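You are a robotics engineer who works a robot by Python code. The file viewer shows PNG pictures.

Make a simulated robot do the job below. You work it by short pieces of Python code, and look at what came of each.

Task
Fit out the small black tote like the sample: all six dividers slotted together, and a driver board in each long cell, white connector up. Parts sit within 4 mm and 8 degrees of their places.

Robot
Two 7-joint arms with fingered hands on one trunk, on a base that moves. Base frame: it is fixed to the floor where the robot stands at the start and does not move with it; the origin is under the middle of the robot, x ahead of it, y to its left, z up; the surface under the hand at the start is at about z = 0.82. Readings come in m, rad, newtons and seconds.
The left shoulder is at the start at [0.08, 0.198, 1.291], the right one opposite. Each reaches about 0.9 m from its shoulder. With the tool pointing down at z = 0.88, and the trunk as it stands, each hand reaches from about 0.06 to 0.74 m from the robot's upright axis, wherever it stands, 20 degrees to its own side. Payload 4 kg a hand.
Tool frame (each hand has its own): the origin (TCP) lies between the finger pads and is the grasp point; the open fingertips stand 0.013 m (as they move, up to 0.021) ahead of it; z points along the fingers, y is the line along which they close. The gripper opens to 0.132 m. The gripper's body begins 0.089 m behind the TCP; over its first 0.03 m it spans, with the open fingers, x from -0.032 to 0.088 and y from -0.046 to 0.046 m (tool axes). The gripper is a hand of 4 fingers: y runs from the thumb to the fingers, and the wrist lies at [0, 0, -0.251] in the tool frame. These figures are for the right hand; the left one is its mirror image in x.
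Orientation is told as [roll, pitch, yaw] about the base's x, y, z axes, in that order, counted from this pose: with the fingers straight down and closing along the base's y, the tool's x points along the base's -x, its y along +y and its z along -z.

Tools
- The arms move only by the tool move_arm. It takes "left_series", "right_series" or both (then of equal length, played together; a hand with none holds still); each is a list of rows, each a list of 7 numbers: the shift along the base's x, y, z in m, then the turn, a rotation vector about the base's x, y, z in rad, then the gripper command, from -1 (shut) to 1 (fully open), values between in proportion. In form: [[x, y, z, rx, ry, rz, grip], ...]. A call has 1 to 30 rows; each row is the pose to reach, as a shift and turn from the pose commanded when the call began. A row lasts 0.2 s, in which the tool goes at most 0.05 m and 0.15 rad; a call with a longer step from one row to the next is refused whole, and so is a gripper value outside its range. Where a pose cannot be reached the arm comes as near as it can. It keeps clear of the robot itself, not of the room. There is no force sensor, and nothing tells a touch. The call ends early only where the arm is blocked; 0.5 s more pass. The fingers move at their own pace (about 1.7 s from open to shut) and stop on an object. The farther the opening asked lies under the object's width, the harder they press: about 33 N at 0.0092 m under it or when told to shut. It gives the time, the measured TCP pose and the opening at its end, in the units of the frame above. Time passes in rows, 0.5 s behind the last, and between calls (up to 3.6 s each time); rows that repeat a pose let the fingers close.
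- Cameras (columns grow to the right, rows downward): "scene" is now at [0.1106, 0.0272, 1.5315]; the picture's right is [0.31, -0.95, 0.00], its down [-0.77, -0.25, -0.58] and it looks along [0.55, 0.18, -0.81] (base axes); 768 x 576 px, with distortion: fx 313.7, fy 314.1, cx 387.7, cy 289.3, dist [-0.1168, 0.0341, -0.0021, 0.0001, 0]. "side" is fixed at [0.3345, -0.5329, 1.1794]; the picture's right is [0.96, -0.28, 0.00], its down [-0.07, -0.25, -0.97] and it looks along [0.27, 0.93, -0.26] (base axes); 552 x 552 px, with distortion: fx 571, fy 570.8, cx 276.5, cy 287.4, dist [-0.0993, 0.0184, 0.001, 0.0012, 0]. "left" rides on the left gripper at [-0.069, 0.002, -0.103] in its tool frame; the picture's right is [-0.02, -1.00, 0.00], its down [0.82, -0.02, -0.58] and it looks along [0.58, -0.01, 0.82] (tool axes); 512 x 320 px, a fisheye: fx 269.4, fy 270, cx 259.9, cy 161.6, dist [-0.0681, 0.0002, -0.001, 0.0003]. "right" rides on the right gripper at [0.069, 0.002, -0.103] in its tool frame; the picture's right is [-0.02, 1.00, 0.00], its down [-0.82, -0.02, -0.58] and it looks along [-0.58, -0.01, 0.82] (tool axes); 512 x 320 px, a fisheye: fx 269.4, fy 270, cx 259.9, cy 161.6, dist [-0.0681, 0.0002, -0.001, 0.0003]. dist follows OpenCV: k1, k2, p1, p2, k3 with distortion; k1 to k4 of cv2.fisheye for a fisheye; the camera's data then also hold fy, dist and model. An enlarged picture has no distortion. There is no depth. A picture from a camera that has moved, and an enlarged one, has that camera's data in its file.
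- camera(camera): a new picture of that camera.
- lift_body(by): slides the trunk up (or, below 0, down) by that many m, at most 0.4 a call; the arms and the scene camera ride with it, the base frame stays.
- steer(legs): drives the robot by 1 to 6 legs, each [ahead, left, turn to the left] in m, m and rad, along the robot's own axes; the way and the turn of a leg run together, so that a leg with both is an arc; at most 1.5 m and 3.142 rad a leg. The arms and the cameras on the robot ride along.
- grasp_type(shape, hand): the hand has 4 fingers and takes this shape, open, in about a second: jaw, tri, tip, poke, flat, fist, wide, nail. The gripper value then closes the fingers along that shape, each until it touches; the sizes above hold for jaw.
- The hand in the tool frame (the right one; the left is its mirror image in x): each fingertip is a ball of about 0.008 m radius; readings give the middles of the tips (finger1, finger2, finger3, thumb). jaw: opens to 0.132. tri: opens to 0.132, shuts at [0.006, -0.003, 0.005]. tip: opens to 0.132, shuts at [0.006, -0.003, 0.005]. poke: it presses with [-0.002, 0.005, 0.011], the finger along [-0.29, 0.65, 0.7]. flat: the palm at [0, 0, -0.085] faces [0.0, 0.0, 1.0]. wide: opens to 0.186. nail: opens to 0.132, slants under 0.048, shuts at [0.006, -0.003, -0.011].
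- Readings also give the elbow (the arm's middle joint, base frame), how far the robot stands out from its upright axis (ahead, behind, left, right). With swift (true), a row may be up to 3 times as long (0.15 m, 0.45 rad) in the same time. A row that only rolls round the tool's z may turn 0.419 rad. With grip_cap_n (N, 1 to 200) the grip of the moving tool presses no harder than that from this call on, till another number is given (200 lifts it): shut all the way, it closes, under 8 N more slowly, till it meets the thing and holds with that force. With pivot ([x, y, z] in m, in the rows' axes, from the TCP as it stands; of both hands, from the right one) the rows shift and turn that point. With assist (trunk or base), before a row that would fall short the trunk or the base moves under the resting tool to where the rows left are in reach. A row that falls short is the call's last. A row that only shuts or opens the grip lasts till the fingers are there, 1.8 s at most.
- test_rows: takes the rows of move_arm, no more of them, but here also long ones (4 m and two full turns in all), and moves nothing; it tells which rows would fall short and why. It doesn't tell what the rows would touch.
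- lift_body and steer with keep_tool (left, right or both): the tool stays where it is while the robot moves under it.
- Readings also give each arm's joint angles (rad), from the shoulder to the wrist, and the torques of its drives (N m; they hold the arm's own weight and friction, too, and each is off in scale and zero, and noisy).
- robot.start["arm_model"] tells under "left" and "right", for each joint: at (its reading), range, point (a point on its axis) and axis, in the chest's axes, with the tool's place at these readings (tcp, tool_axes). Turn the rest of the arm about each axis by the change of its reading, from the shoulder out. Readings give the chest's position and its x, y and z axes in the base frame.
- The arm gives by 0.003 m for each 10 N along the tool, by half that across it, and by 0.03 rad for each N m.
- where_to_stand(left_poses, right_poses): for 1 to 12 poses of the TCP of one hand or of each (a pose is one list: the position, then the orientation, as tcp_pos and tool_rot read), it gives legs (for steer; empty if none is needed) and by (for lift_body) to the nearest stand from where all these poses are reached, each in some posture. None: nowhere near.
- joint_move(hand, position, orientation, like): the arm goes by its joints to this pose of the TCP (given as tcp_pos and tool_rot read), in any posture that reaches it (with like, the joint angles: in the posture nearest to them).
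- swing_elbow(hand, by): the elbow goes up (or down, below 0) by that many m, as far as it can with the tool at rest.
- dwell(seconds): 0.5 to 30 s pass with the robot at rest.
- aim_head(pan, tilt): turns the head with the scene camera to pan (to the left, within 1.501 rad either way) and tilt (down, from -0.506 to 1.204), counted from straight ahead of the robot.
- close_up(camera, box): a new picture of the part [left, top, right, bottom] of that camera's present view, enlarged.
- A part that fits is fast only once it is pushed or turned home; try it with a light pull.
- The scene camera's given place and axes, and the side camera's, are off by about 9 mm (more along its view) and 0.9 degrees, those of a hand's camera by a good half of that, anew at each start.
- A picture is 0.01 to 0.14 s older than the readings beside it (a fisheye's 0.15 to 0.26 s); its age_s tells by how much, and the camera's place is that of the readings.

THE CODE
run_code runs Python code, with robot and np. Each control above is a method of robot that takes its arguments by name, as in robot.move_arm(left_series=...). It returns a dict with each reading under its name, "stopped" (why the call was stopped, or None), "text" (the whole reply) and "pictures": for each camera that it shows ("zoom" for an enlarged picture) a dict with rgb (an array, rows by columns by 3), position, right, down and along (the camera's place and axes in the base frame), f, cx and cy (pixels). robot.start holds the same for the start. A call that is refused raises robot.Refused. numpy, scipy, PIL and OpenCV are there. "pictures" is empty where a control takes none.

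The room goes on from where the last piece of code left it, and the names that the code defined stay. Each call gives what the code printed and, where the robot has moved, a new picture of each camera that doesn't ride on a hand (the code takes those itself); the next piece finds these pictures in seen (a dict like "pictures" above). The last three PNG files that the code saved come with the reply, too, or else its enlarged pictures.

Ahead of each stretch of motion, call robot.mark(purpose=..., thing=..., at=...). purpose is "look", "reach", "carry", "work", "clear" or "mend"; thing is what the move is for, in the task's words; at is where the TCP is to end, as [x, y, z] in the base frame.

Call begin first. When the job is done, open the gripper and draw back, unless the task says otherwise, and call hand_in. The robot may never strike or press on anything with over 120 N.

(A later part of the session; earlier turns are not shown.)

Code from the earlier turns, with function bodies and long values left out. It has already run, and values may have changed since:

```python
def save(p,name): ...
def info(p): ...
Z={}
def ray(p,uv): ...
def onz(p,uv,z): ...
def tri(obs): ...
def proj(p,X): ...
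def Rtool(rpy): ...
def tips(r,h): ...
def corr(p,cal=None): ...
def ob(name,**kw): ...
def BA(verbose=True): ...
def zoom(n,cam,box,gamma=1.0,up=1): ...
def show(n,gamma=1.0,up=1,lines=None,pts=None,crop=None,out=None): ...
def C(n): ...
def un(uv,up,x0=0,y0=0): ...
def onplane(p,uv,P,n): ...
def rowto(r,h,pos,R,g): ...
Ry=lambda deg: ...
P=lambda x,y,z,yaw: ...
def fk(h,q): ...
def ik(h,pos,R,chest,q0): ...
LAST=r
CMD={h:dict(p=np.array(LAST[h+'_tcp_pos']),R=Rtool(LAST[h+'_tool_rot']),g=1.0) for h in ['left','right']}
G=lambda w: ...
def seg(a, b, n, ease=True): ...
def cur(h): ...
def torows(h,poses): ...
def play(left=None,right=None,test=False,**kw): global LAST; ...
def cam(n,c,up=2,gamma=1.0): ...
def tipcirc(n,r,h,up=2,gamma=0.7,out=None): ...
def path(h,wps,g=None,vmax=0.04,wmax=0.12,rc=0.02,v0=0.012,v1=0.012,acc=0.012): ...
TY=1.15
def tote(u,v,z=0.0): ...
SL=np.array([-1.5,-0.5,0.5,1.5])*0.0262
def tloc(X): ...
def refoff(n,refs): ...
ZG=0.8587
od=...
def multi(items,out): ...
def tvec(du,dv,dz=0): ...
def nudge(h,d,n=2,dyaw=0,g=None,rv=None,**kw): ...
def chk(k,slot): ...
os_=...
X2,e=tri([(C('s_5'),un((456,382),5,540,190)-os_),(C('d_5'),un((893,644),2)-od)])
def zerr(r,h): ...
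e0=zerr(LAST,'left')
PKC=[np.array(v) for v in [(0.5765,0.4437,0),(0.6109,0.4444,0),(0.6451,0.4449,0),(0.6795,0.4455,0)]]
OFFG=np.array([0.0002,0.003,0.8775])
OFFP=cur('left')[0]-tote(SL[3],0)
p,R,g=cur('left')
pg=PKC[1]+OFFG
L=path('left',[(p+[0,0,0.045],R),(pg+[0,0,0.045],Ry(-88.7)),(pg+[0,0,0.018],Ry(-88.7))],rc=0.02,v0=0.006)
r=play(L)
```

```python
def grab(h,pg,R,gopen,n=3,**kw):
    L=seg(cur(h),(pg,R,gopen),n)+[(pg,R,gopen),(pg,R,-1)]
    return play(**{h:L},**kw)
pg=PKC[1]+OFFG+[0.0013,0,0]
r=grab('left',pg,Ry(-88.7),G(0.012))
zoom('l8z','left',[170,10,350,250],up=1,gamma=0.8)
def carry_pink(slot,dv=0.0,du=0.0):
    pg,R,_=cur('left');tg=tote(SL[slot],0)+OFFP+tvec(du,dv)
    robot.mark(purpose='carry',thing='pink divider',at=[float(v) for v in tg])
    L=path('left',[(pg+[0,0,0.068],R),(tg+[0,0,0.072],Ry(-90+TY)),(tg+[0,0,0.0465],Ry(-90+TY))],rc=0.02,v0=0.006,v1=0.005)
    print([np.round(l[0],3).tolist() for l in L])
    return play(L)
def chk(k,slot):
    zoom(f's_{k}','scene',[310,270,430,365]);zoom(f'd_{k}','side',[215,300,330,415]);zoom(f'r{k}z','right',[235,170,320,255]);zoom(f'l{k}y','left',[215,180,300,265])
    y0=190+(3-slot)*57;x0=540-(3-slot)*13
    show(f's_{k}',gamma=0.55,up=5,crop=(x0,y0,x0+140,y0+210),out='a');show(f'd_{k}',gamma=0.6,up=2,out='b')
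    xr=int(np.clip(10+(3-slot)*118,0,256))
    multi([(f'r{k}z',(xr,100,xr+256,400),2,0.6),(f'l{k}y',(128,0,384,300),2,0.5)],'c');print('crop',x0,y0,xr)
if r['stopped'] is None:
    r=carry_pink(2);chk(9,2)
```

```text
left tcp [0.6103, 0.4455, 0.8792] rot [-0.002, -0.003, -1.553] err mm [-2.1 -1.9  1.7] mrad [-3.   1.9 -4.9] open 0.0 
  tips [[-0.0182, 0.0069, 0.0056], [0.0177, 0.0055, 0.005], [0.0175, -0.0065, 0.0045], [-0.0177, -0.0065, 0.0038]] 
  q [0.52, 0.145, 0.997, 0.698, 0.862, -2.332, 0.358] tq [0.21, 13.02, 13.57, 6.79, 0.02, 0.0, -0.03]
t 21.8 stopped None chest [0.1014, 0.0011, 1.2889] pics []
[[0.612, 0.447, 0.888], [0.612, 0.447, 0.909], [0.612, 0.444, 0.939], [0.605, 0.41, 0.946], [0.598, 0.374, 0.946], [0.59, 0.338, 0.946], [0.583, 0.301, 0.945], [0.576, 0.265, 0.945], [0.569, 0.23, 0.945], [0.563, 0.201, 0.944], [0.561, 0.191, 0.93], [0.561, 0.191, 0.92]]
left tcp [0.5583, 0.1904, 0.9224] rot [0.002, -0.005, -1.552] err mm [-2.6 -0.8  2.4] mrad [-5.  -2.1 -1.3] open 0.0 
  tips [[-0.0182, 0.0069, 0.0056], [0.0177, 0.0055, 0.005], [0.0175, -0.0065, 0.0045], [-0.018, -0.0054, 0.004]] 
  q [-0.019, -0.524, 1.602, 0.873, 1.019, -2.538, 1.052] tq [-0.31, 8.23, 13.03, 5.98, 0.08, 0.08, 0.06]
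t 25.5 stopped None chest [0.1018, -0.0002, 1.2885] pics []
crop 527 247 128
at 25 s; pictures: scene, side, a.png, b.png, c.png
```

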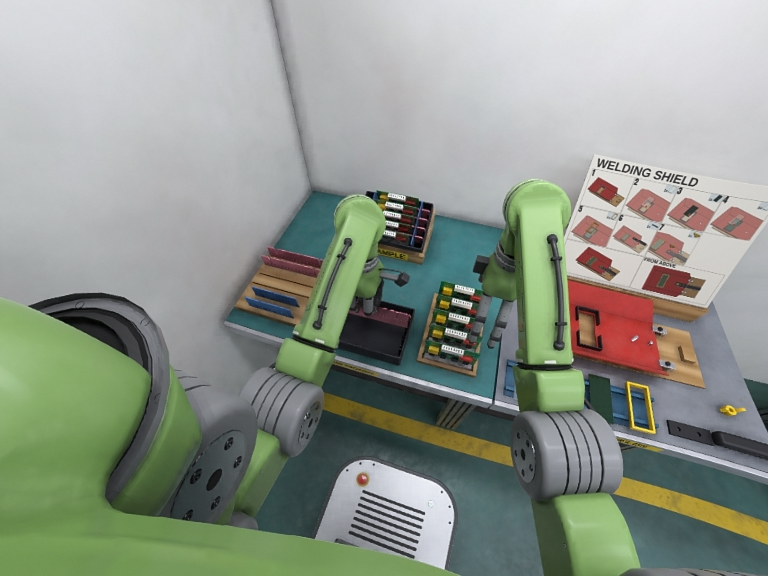

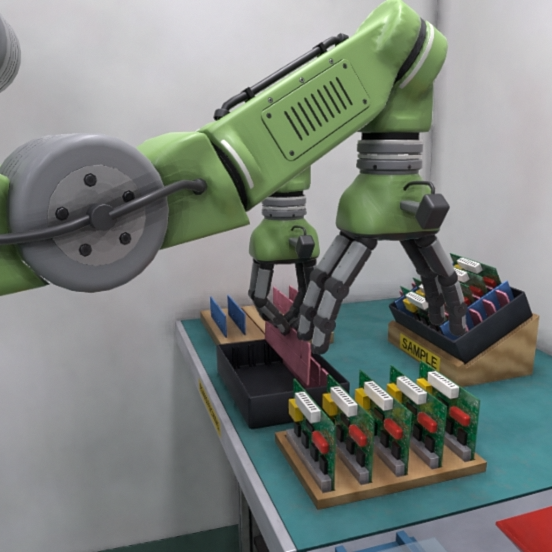

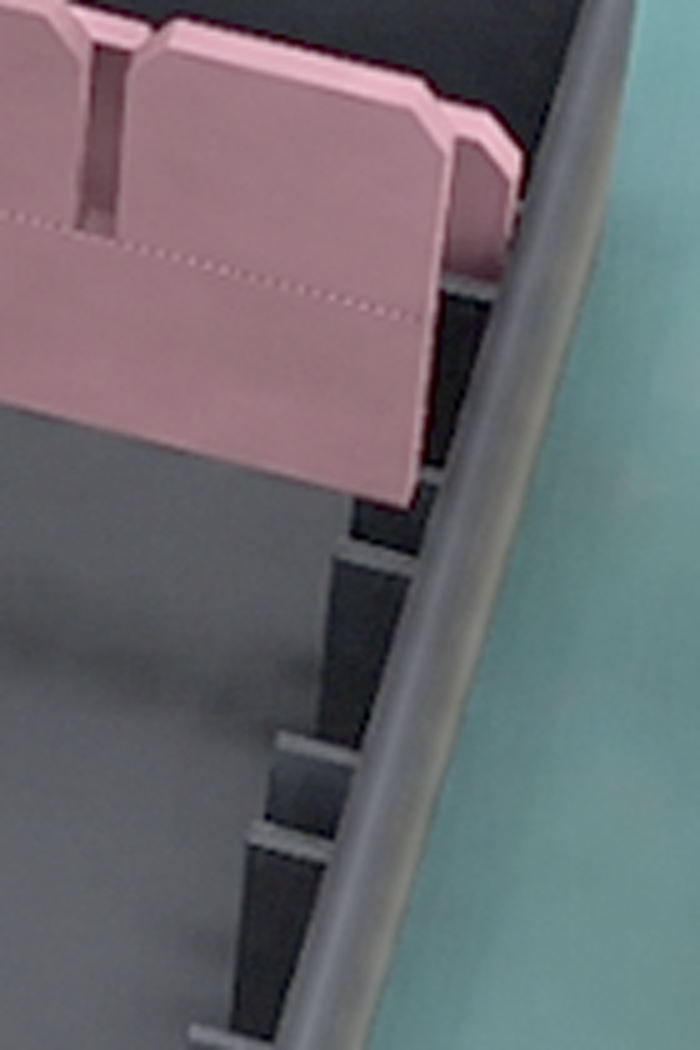

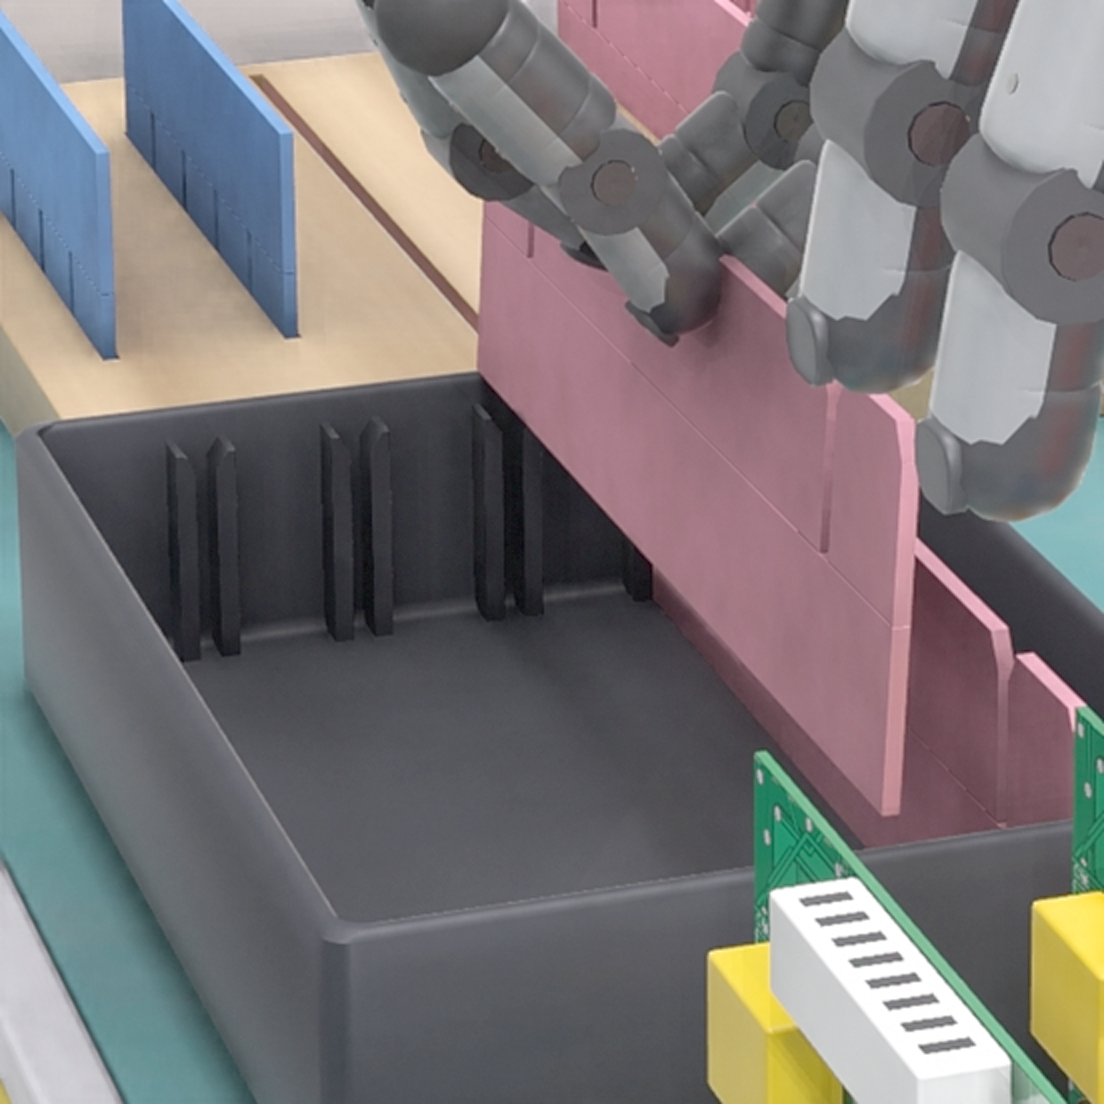

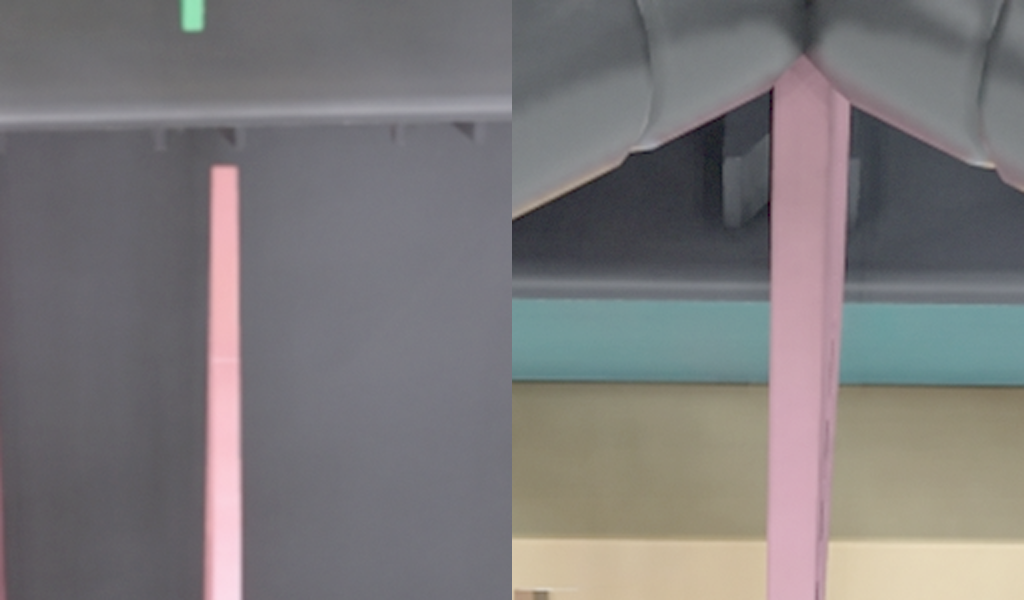

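```python
def meas(k,slot,x0,y0,srefs,s_bot,s_mid,s_top,d_bot,d_mid,d_top,d_far):
    s=f's_{k}';d=f'd_{k}'
    os_=refoff(s,[(tote(SL[i]+sg*.00435,-.0891,ZG),un(uv,5,x0,y0)) for i,sg,uv in srefs])
    out={}
    for nm,a,b in [('bot',s_bot,d_bot),('mid',s_mid,d_mid),('top',s_top,d_top)]:
        if a is None or b is None: continue
        X,e=tri([(C(s),un(a,5,x0,y0)-os_),(C(d),un(b,2)-od)]);out[nm]=X;print(nm,tloc(X),'du',round((tloc(X)[0]-SL[slot]+0.00135)*1000,2),np.round(e,4))
    X=out.get('bot',out['mid'])
    F=tloc(onplane(C(d),un(d_far,2)-od,X+[0,0.1905,0],np.array([-0.02,1,0])));print('far bottom',F,'du',round((F[0]-SL[slot]+0.00135)*1000,2))
meas(9,2,527,247,[(2,-1,(333,545)),(1,1,(277,737)),(1,-1,(248,829))],(408,506),(427,320),(411,108),(881,814),(892,629),(897,427),(477,371))
print(info(Z['s_9']))
```

```text
s_9 ref offsets [[-2.1, -0.9], [-1.9, -0.1], [-1.9, -0.8]]
bot [ 0.0094 -0.0946  0.8678] du -2.37 [0.0002 0.0002]
mid [ 0.0111 -0.0941  0.8942] du -0.64 [0.0001 0.0001]
top [ 0.0129 -0.0907  0.9215] du 1.17 [0. 0.]
far bottom [0.009  0.0958 0.8649] du -2.71
{'position': [0.2079, 0.0258, 1.5284], 'right': [0.3138, -0.9495, -0.0002], 'down': [-0.7706, -0.2545, -0.5843], 'along': [0.5548, 0.1835, -0.8115], 'f': 1877.6, 'cx': 492.2, 'cy': 116.1, 'age_s': 0.041, 'cam': 'scene'}
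at 25 s; pictures: none, as the robot has not moved
```

```python
r=nudge('left',tvec(-0.0010,-0.0014,0.0),n=2,rv=[0.014,-0.062,0]);chk(10,2)
```

```text
left tcp [0.5564, 0.1891, 0.9223] rot [0.058, 0.014, -1.553] err mm [-3.5 -0.7  2.3] mrad [ 1.2  4.3 -2.6] open 0.0 
  tips [[-0.0182, 0.0069, 0.0056], [0.0177, 0.0055, 0.005], [0.0175, -0.0065, 0.0045], [-0.018, -0.0054, 0.004]] 
  q [-0.04, -0.579, 1.573, 0.986, 0.953, -2.482, 1.019] tq [-0.17, 7.43, 13.01, 6.0, 0.18, -0.03, 0.02]
t 26.2 stopped None chest [0.1014, -0.0003, 1.2885] pics []
crop 527 247 128
at 26 s; pictures: scene, side, a.png, b.png, c.png
```

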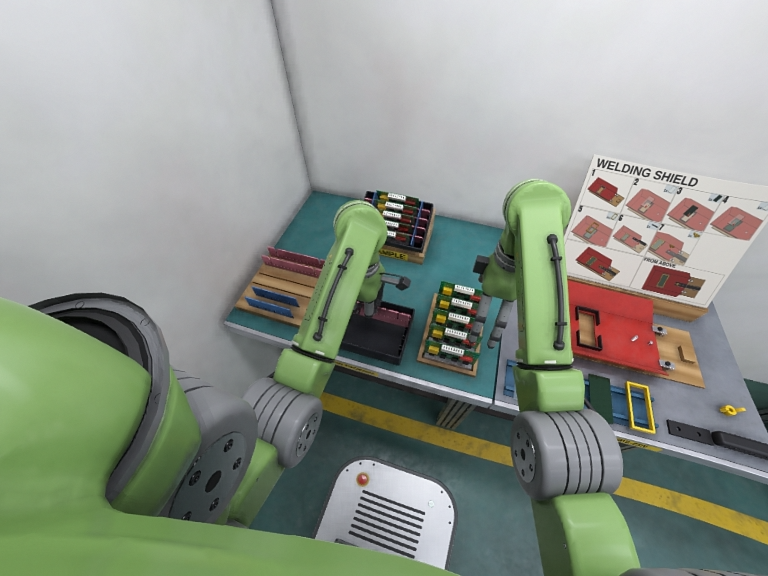

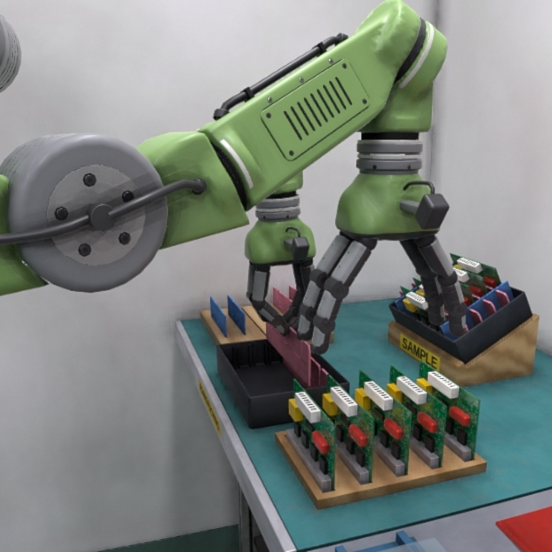

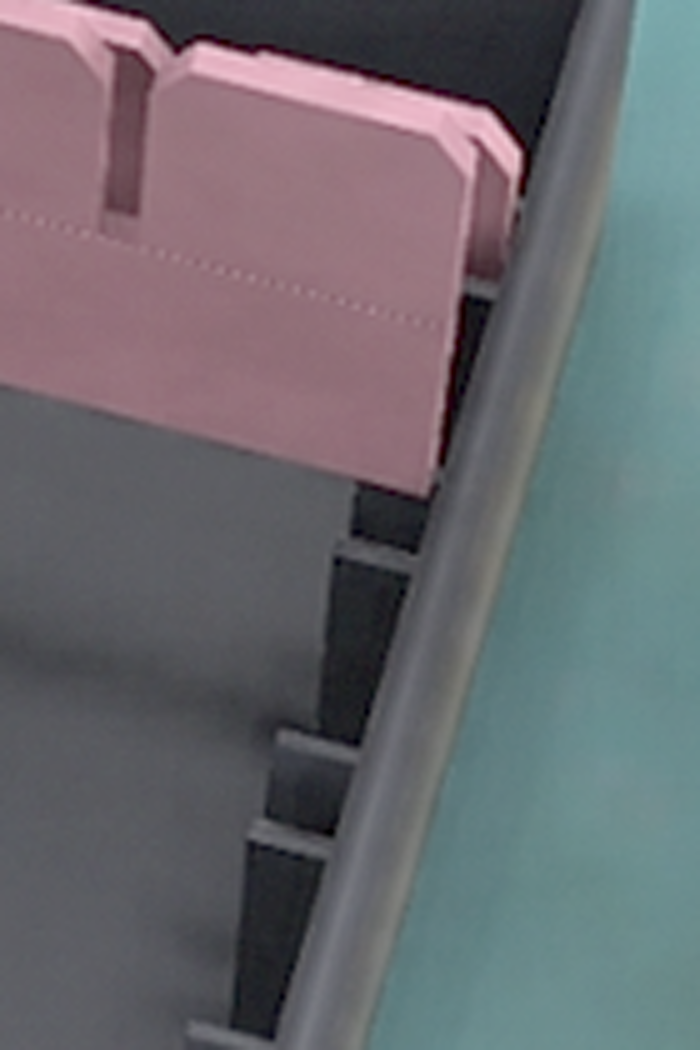

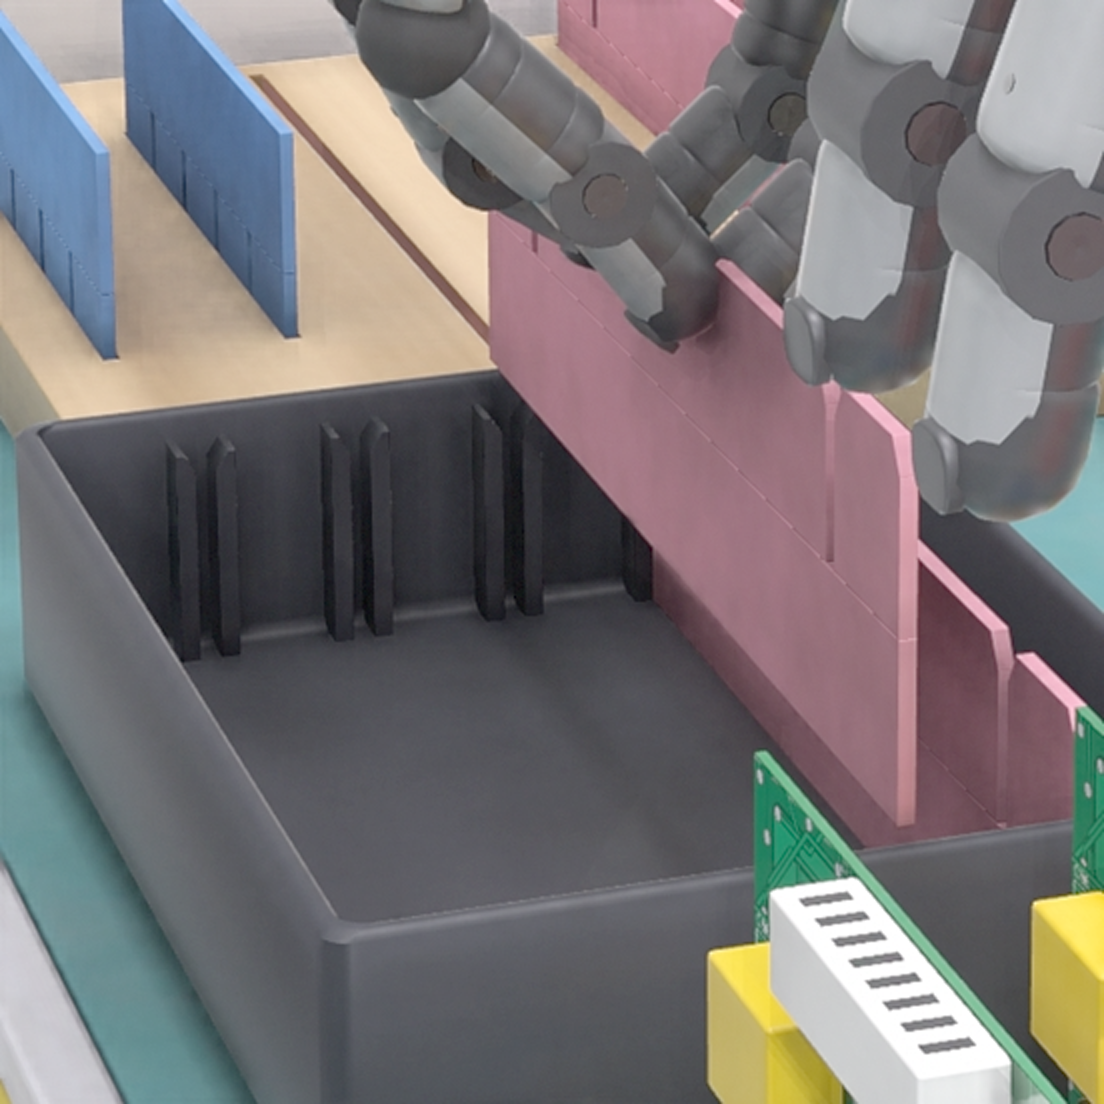

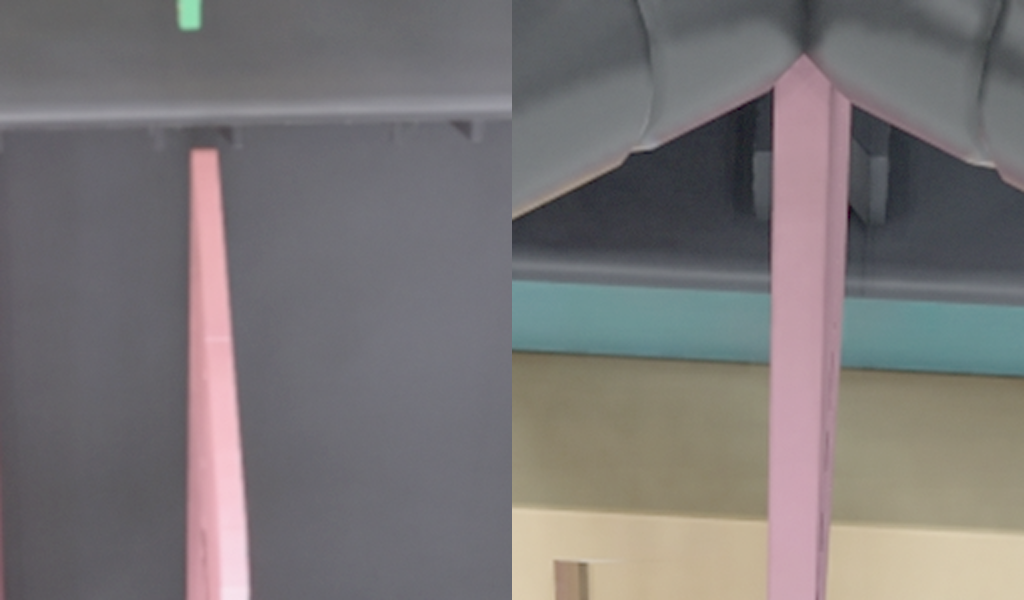

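```python
meas(10,2,527,247,[(2,-1,(335,544)),(1,1,(277,735)),(1,-1,(248,828))],(427,496),(448,327),(434,136),(898,825),(899,639),(892,436),(490,361))
```

```text
s_10 ref offsets [[-1.9, -0.7], [-2.0, -0.1], [-2.0, -0.6]]
bot [ 0.0114 -0.0957  0.8664] du -0.36 [0.0003 0.0003]
mid [ 0.0114 -0.0957  0.8934] du -0.32 [0.0001 0.0001]
top [ 0.0113 -0.0929  0.9212] du -0.48 [0.0001 0.0001]
far bottom [0.011  0.0948 0.8668] du -0.74
at 26 s; pictures: none, as the robot has not moved
```

```python
def insert(h,d0,total,first=0.008):
    e0=zerr(LAST,h)-LAST['chest position'][2];p,R,g=cur(h);p1=p+d0
    r=play(**{h:[(p1+[0,0,-0.0005],R,g),(p1+[0,0,-first/2],R,g),(p1+[0,0,-first],R,g)]})
    if zerr(r,h)-r['chest position'][2]<e0+0.002: return nudge(h,np.array([0,0,-(total-first)]),n=5)
    print('BLOCKED?');return r
r=insert('left',tvec(0.0005,0.0003),0.040);chk(11,2)
```

```text
left tcp [0.5585, 0.1874, 0.9147] rot [0.057, 0.011, -1.554] err mm [-1.9 -2.7  2.7] mrad [-1.8  5.2 -3.6] open 0.0 
  tips [[-0.0182, 0.0069, 0.0056], [0.0177, 0.0055, 0.005], [0.0175, -0.0065, 0.0045], [-0.018, -0.0054, 0.004]] 
  q [-0.038, -0.56, 1.534, 1.009, 0.96, -2.491, 1.025] tq [-0.38, 7.63, 12.48, 5.64, 0.03, 0.06, -0.03]
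t 27.3 stopped None chest [0.1015, -0.0002, 1.2837] pics []
BLOCKED?
crop 527 247 128
at 27 s; pictures: scene, side, a.png, b.png, c.png
```

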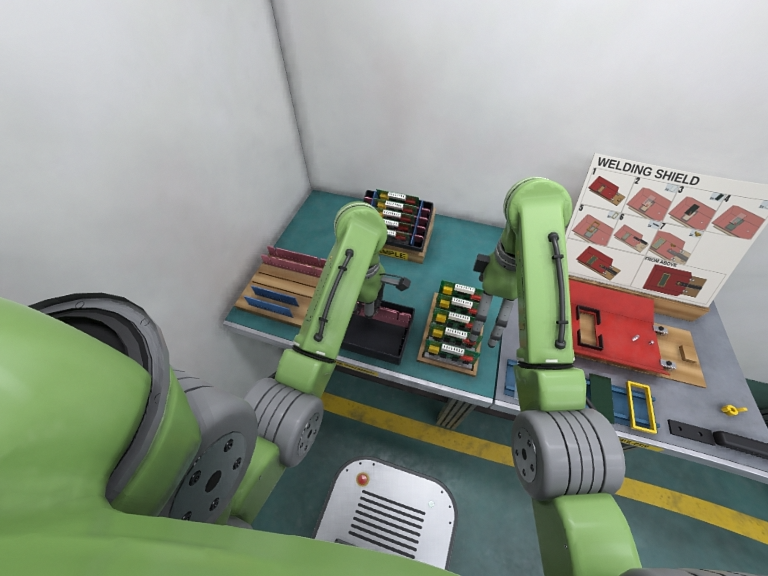

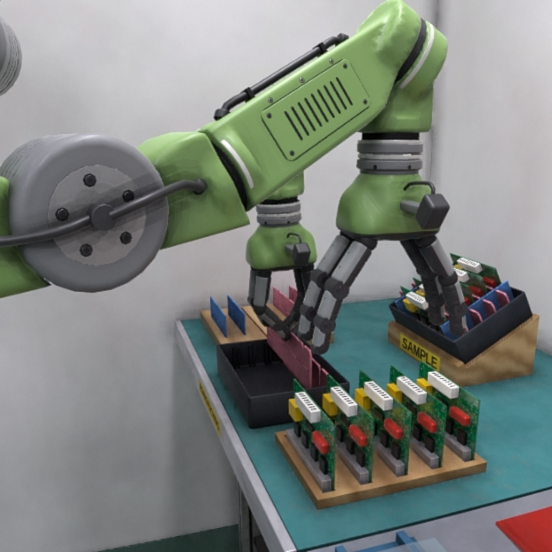

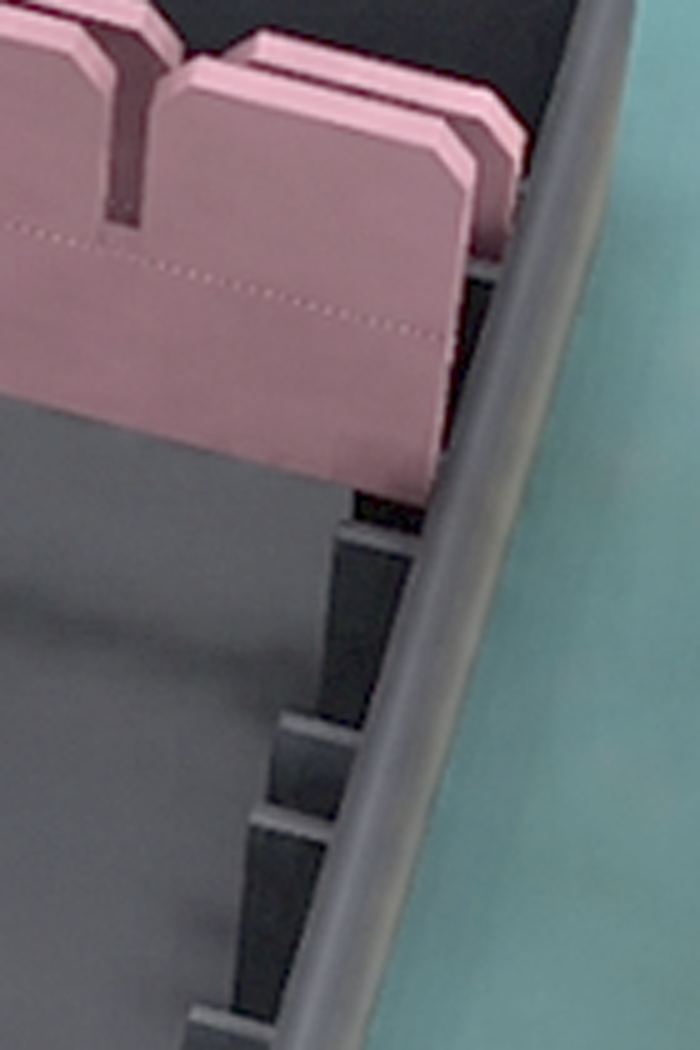

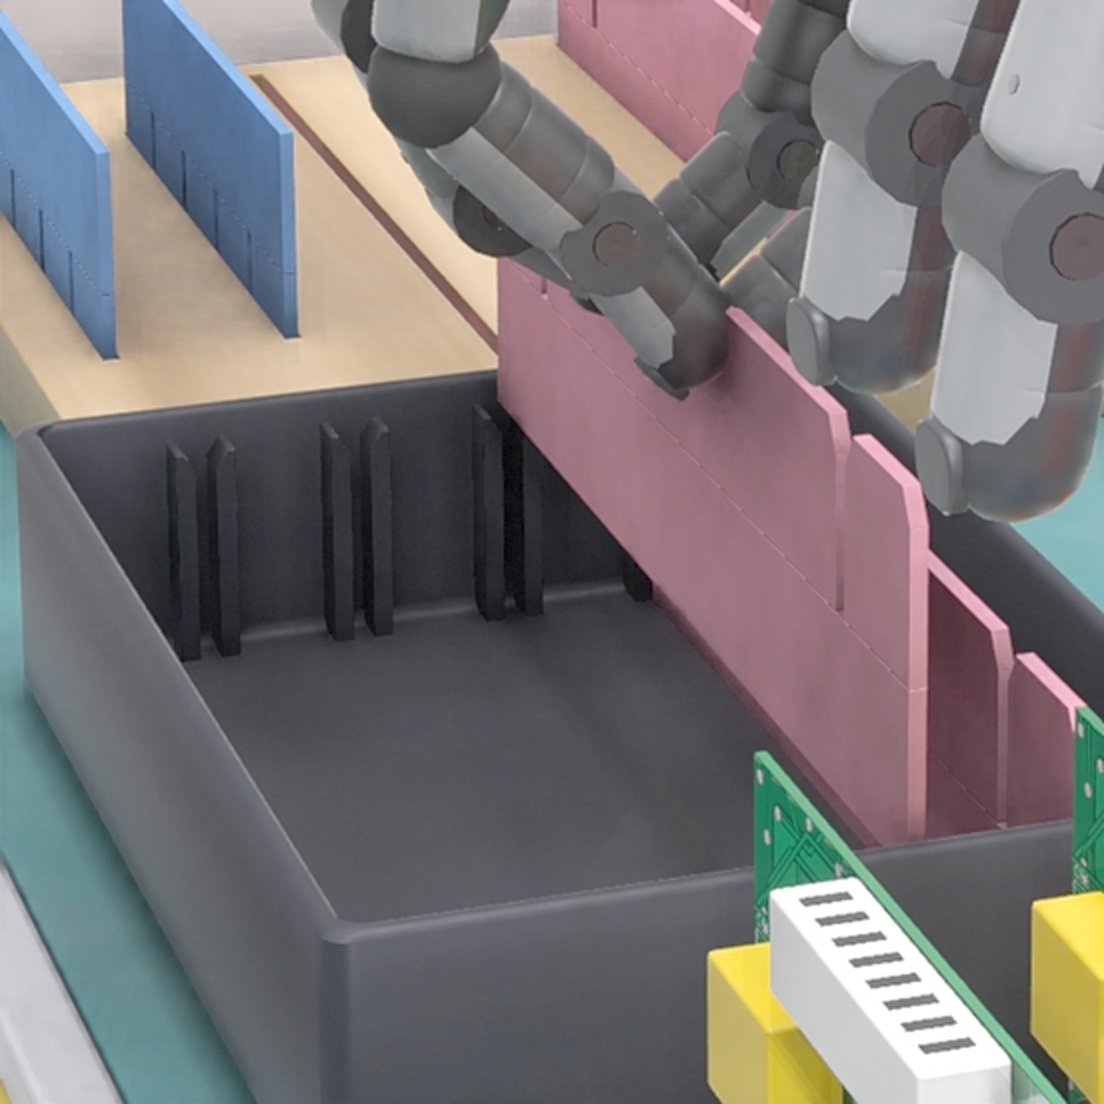

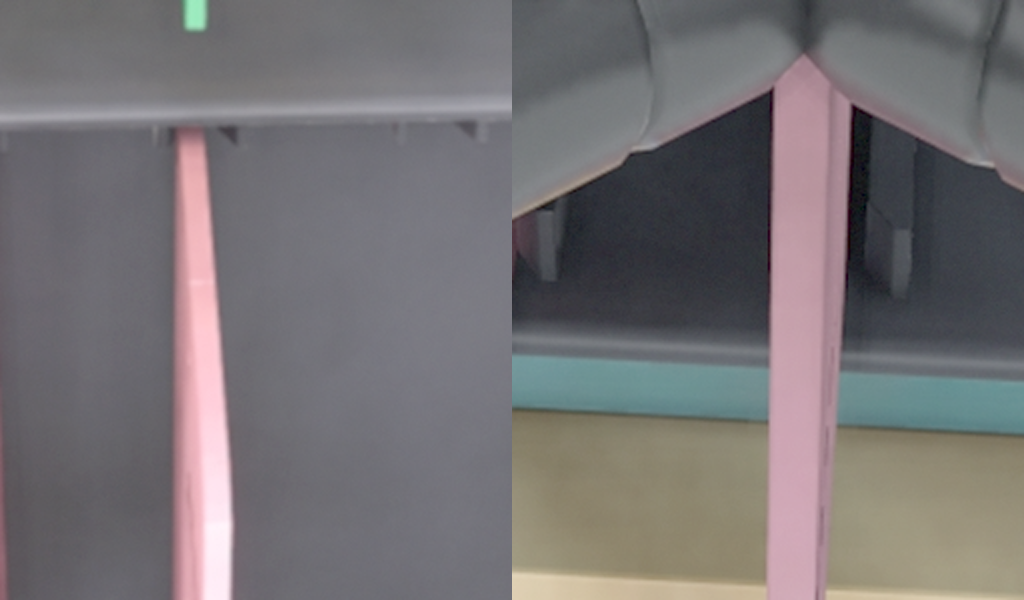

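```python
def insert(h,d0,total,first=0.008):
    e0=zerr(LAST,h);p,R,g=cur(h);p1=p+d0
    r=play(**{h:[(p1+[0,0,-0.0005],R,g),(p1+[0,0,-first/2],R,g),(p1+[0,0,-first],R,g)]})
    if zerr(r,h)<e0+0.0022: return nudge(h,np.array([0,0,-(total-first)]),n=5)
    print('BLOCKED?');return r
r=nudge('left',tvec(-0.0004,0.0003,-0.0335),n=5);chk(12,2)
```

```text
left tcp [0.5578, 0.1874, 0.8802] rot [0.064, 0.015, -1.553] err mm [-2.2 -3.   1.7] mrad [ 2.3 -1.7 -2.7] open 0.0 
  tips [[-0.0182, 0.0069, 0.0056], [0.0177, 0.0055, 0.005], [0.0179, -0.005, 0.0037], [-0.018, -0.0054, 0.004]] 
  q [-0.042, -0.55, 1.415, 1.061, 0.871, -2.372, 0.941] tq [0.18, 7.51, 11.9, 6.04, 0.2, 0.34, 0.04]
t 28.8 stopped None chest [0.1014, 0.0001, 1.2837] pics []
crop 527 247 128
at 29 s; pictures: scene, side, a.png, b.png, c.png
```

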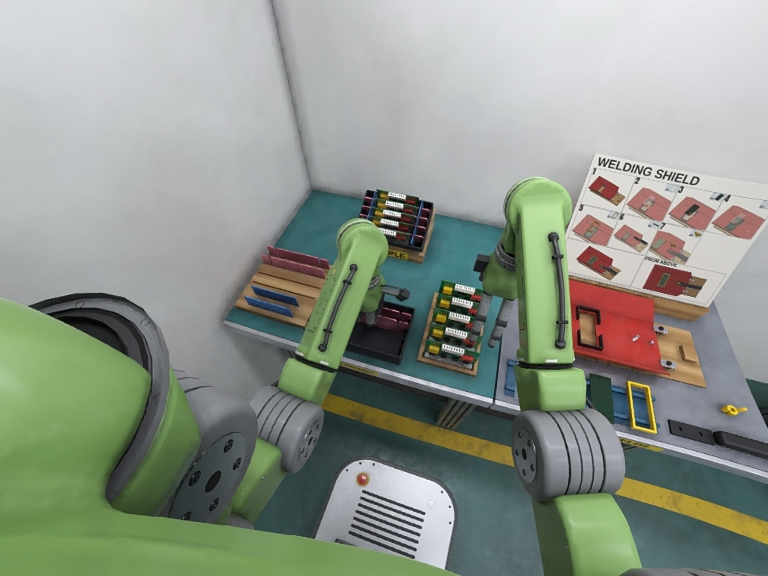

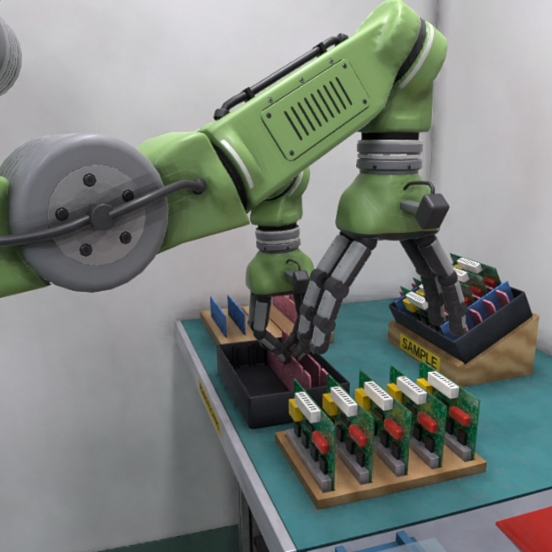

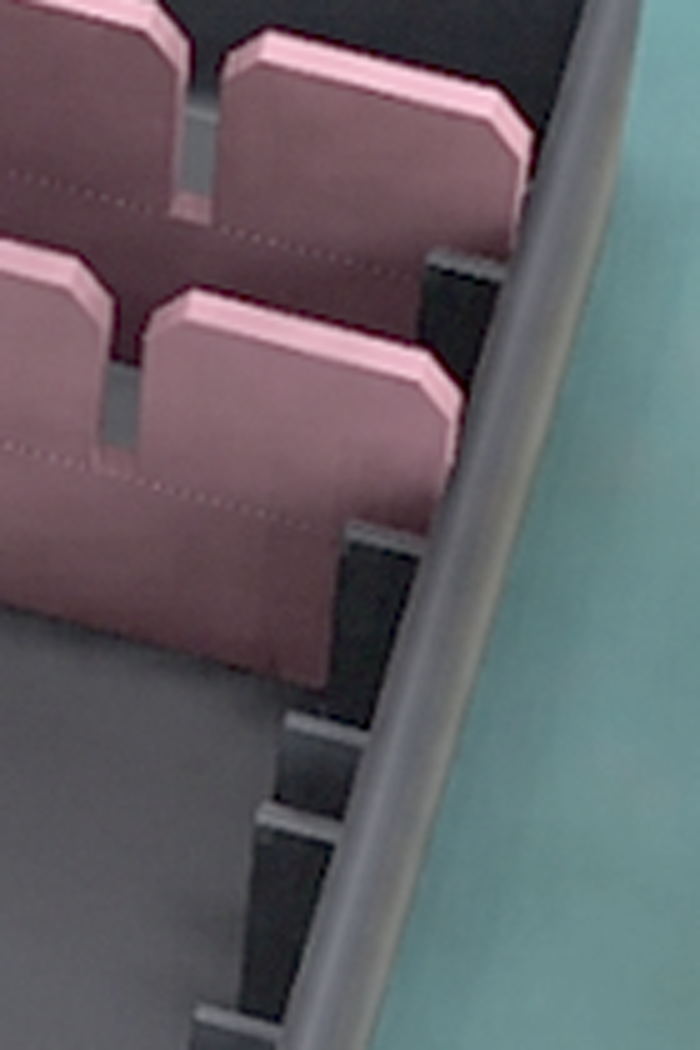

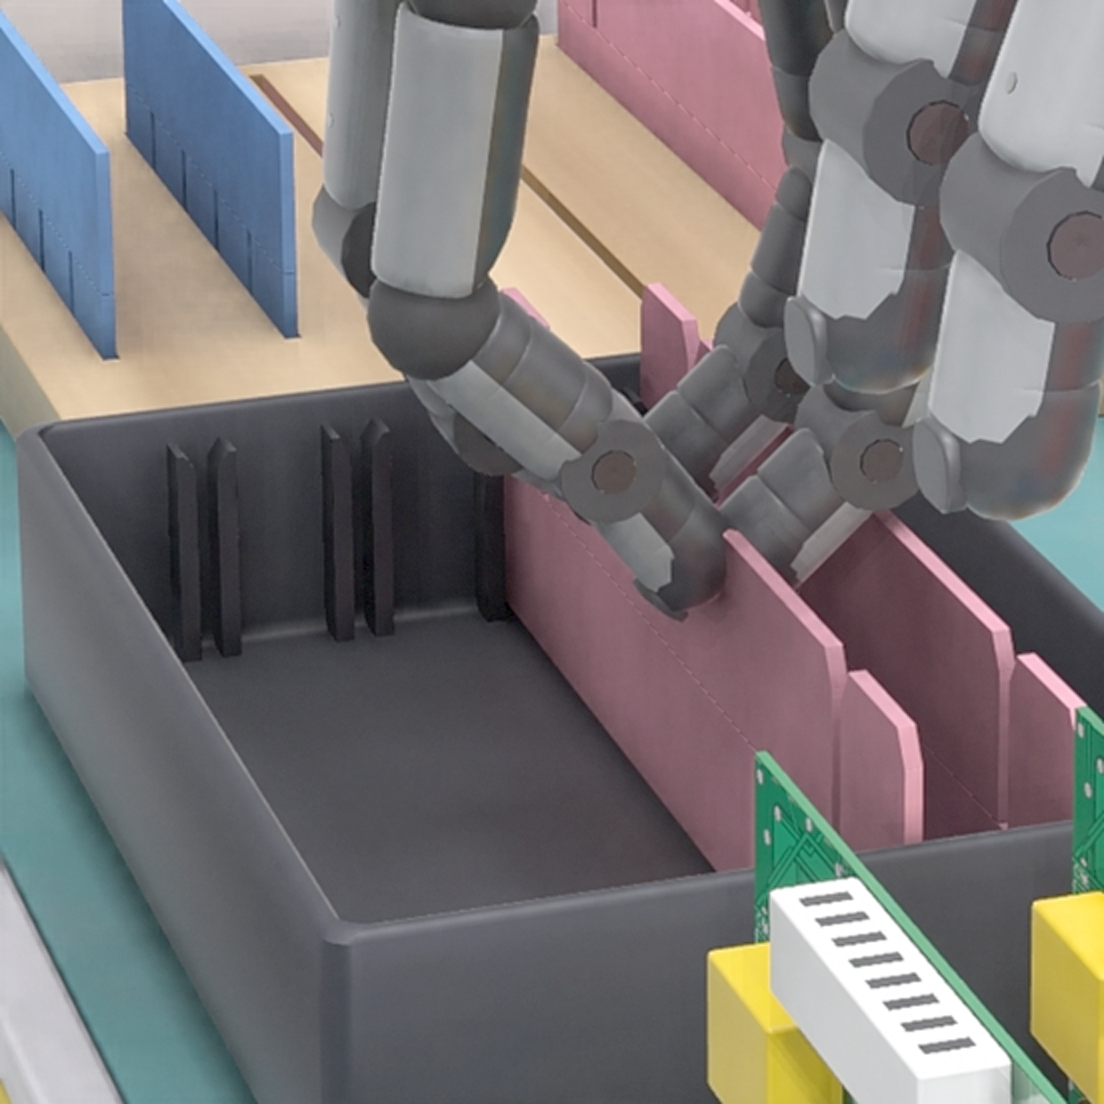

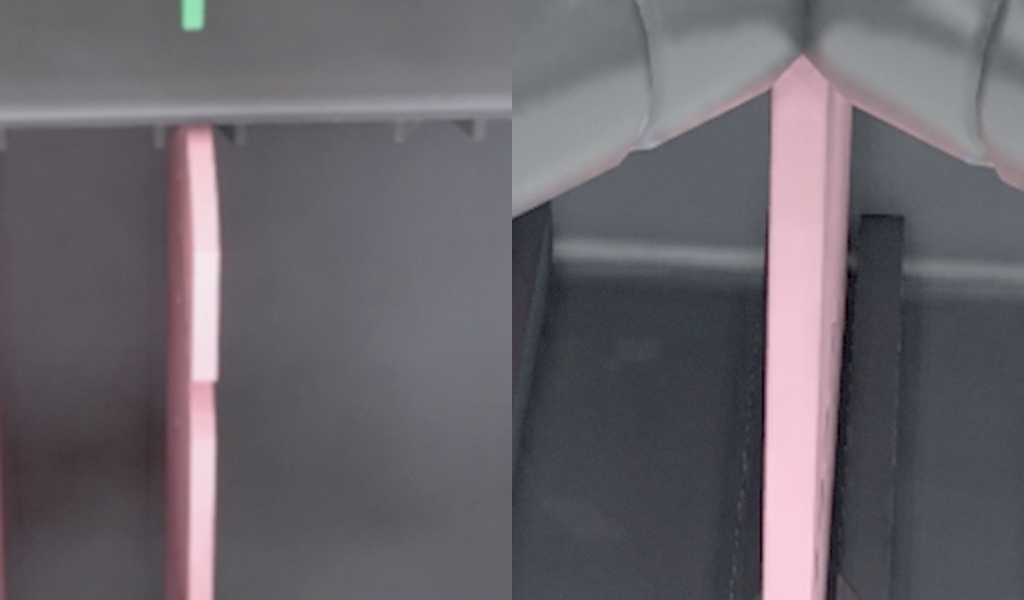

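```python
def release_and_reach(pgn,Rn,gopen,thing,gn=None,up=0.043,hover=0.018):
    p,R,g=cur('left')
    robot.mark(purpose='clear',thing='pink divider',at=[float(v) for v in p+[0,0,up]])
    play([(p,R,gopen)])
    robot.mark(purpose='reach',thing=thing,at=[float(v) for v in pgn])
    gn=gopen if gn is None else gn
    L=path('left',[(p+[0,0,up],R,gopen),(pgn+[0,0,0.045],Rn,gn),(pgn+[0,0,hover],Rn,gn)],rc=0.02,v0=0.006)
    return play(L)
pg=PKC[2]+OFFG+[0.0013,0,-0.0015]
r=release_and_reach(pg,Ry(-88.75),G(0.010),'pink divider',hover=0.0195)
zoom('l13z','left',[170,10,350,250],up=2,gamma=0.8);zoom('s_13','scene',[310,270,430,365],gamma=0.6);zoom('d_13','side',[215,300,330,415],up=2,gamma=0.6)
```

```text
left tcp [0.5578, 0.1872, 0.8797] rot [0.064, 0.015, -1.553] err mm [-2.2 -3.2  1.2] mrad [ 2.3 -1.7 -2.7] open 0.0103 
  tips [[-0.0186, 0.0116, 0.0043], [0.0183, 0.0112, 0.0056], [0.0177, -0.0111, 0.0037], [-0.0178, -0.0114, 0.0039]] 
  q [-0.042, -0.548, 1.414, 1.061, 0.871, -2.37, 0.941] tq [0.26, 6.68, 12.73, 6.29, 0.01, 0.08, 0.02]
t 30.0 stopped None chest [0.1013, -0.0003, 1.2837] pics []
left tcp [0.6453, 0.4465, 0.8977] rot [0.0, -0.003, -1.55] err mm [-1.3 -1.4  2.2] mrad [-3.  -0.1 -1. ] open 0.01 
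  tips [[-0.0179, 0.0133, 0.005], [0.0181, 0.0126, 0.0053], [0.018, -0.0119, 0.0052], [-0.0178, -0.0135, 0.0045]] 
  q [0.489, 0.318, 0.909, 0.623, 0.871, -2.34, 0.398] tq [0.09, 15.9, 14.23, 5.53, 0.09, 0.03, 0.05]
t 32.8 stopped None chest [0.1019, 0.0003, 1.2842] pics []
at 33 s; pictures: scene, side, l13z.png, s_13.png, d_13.png
```

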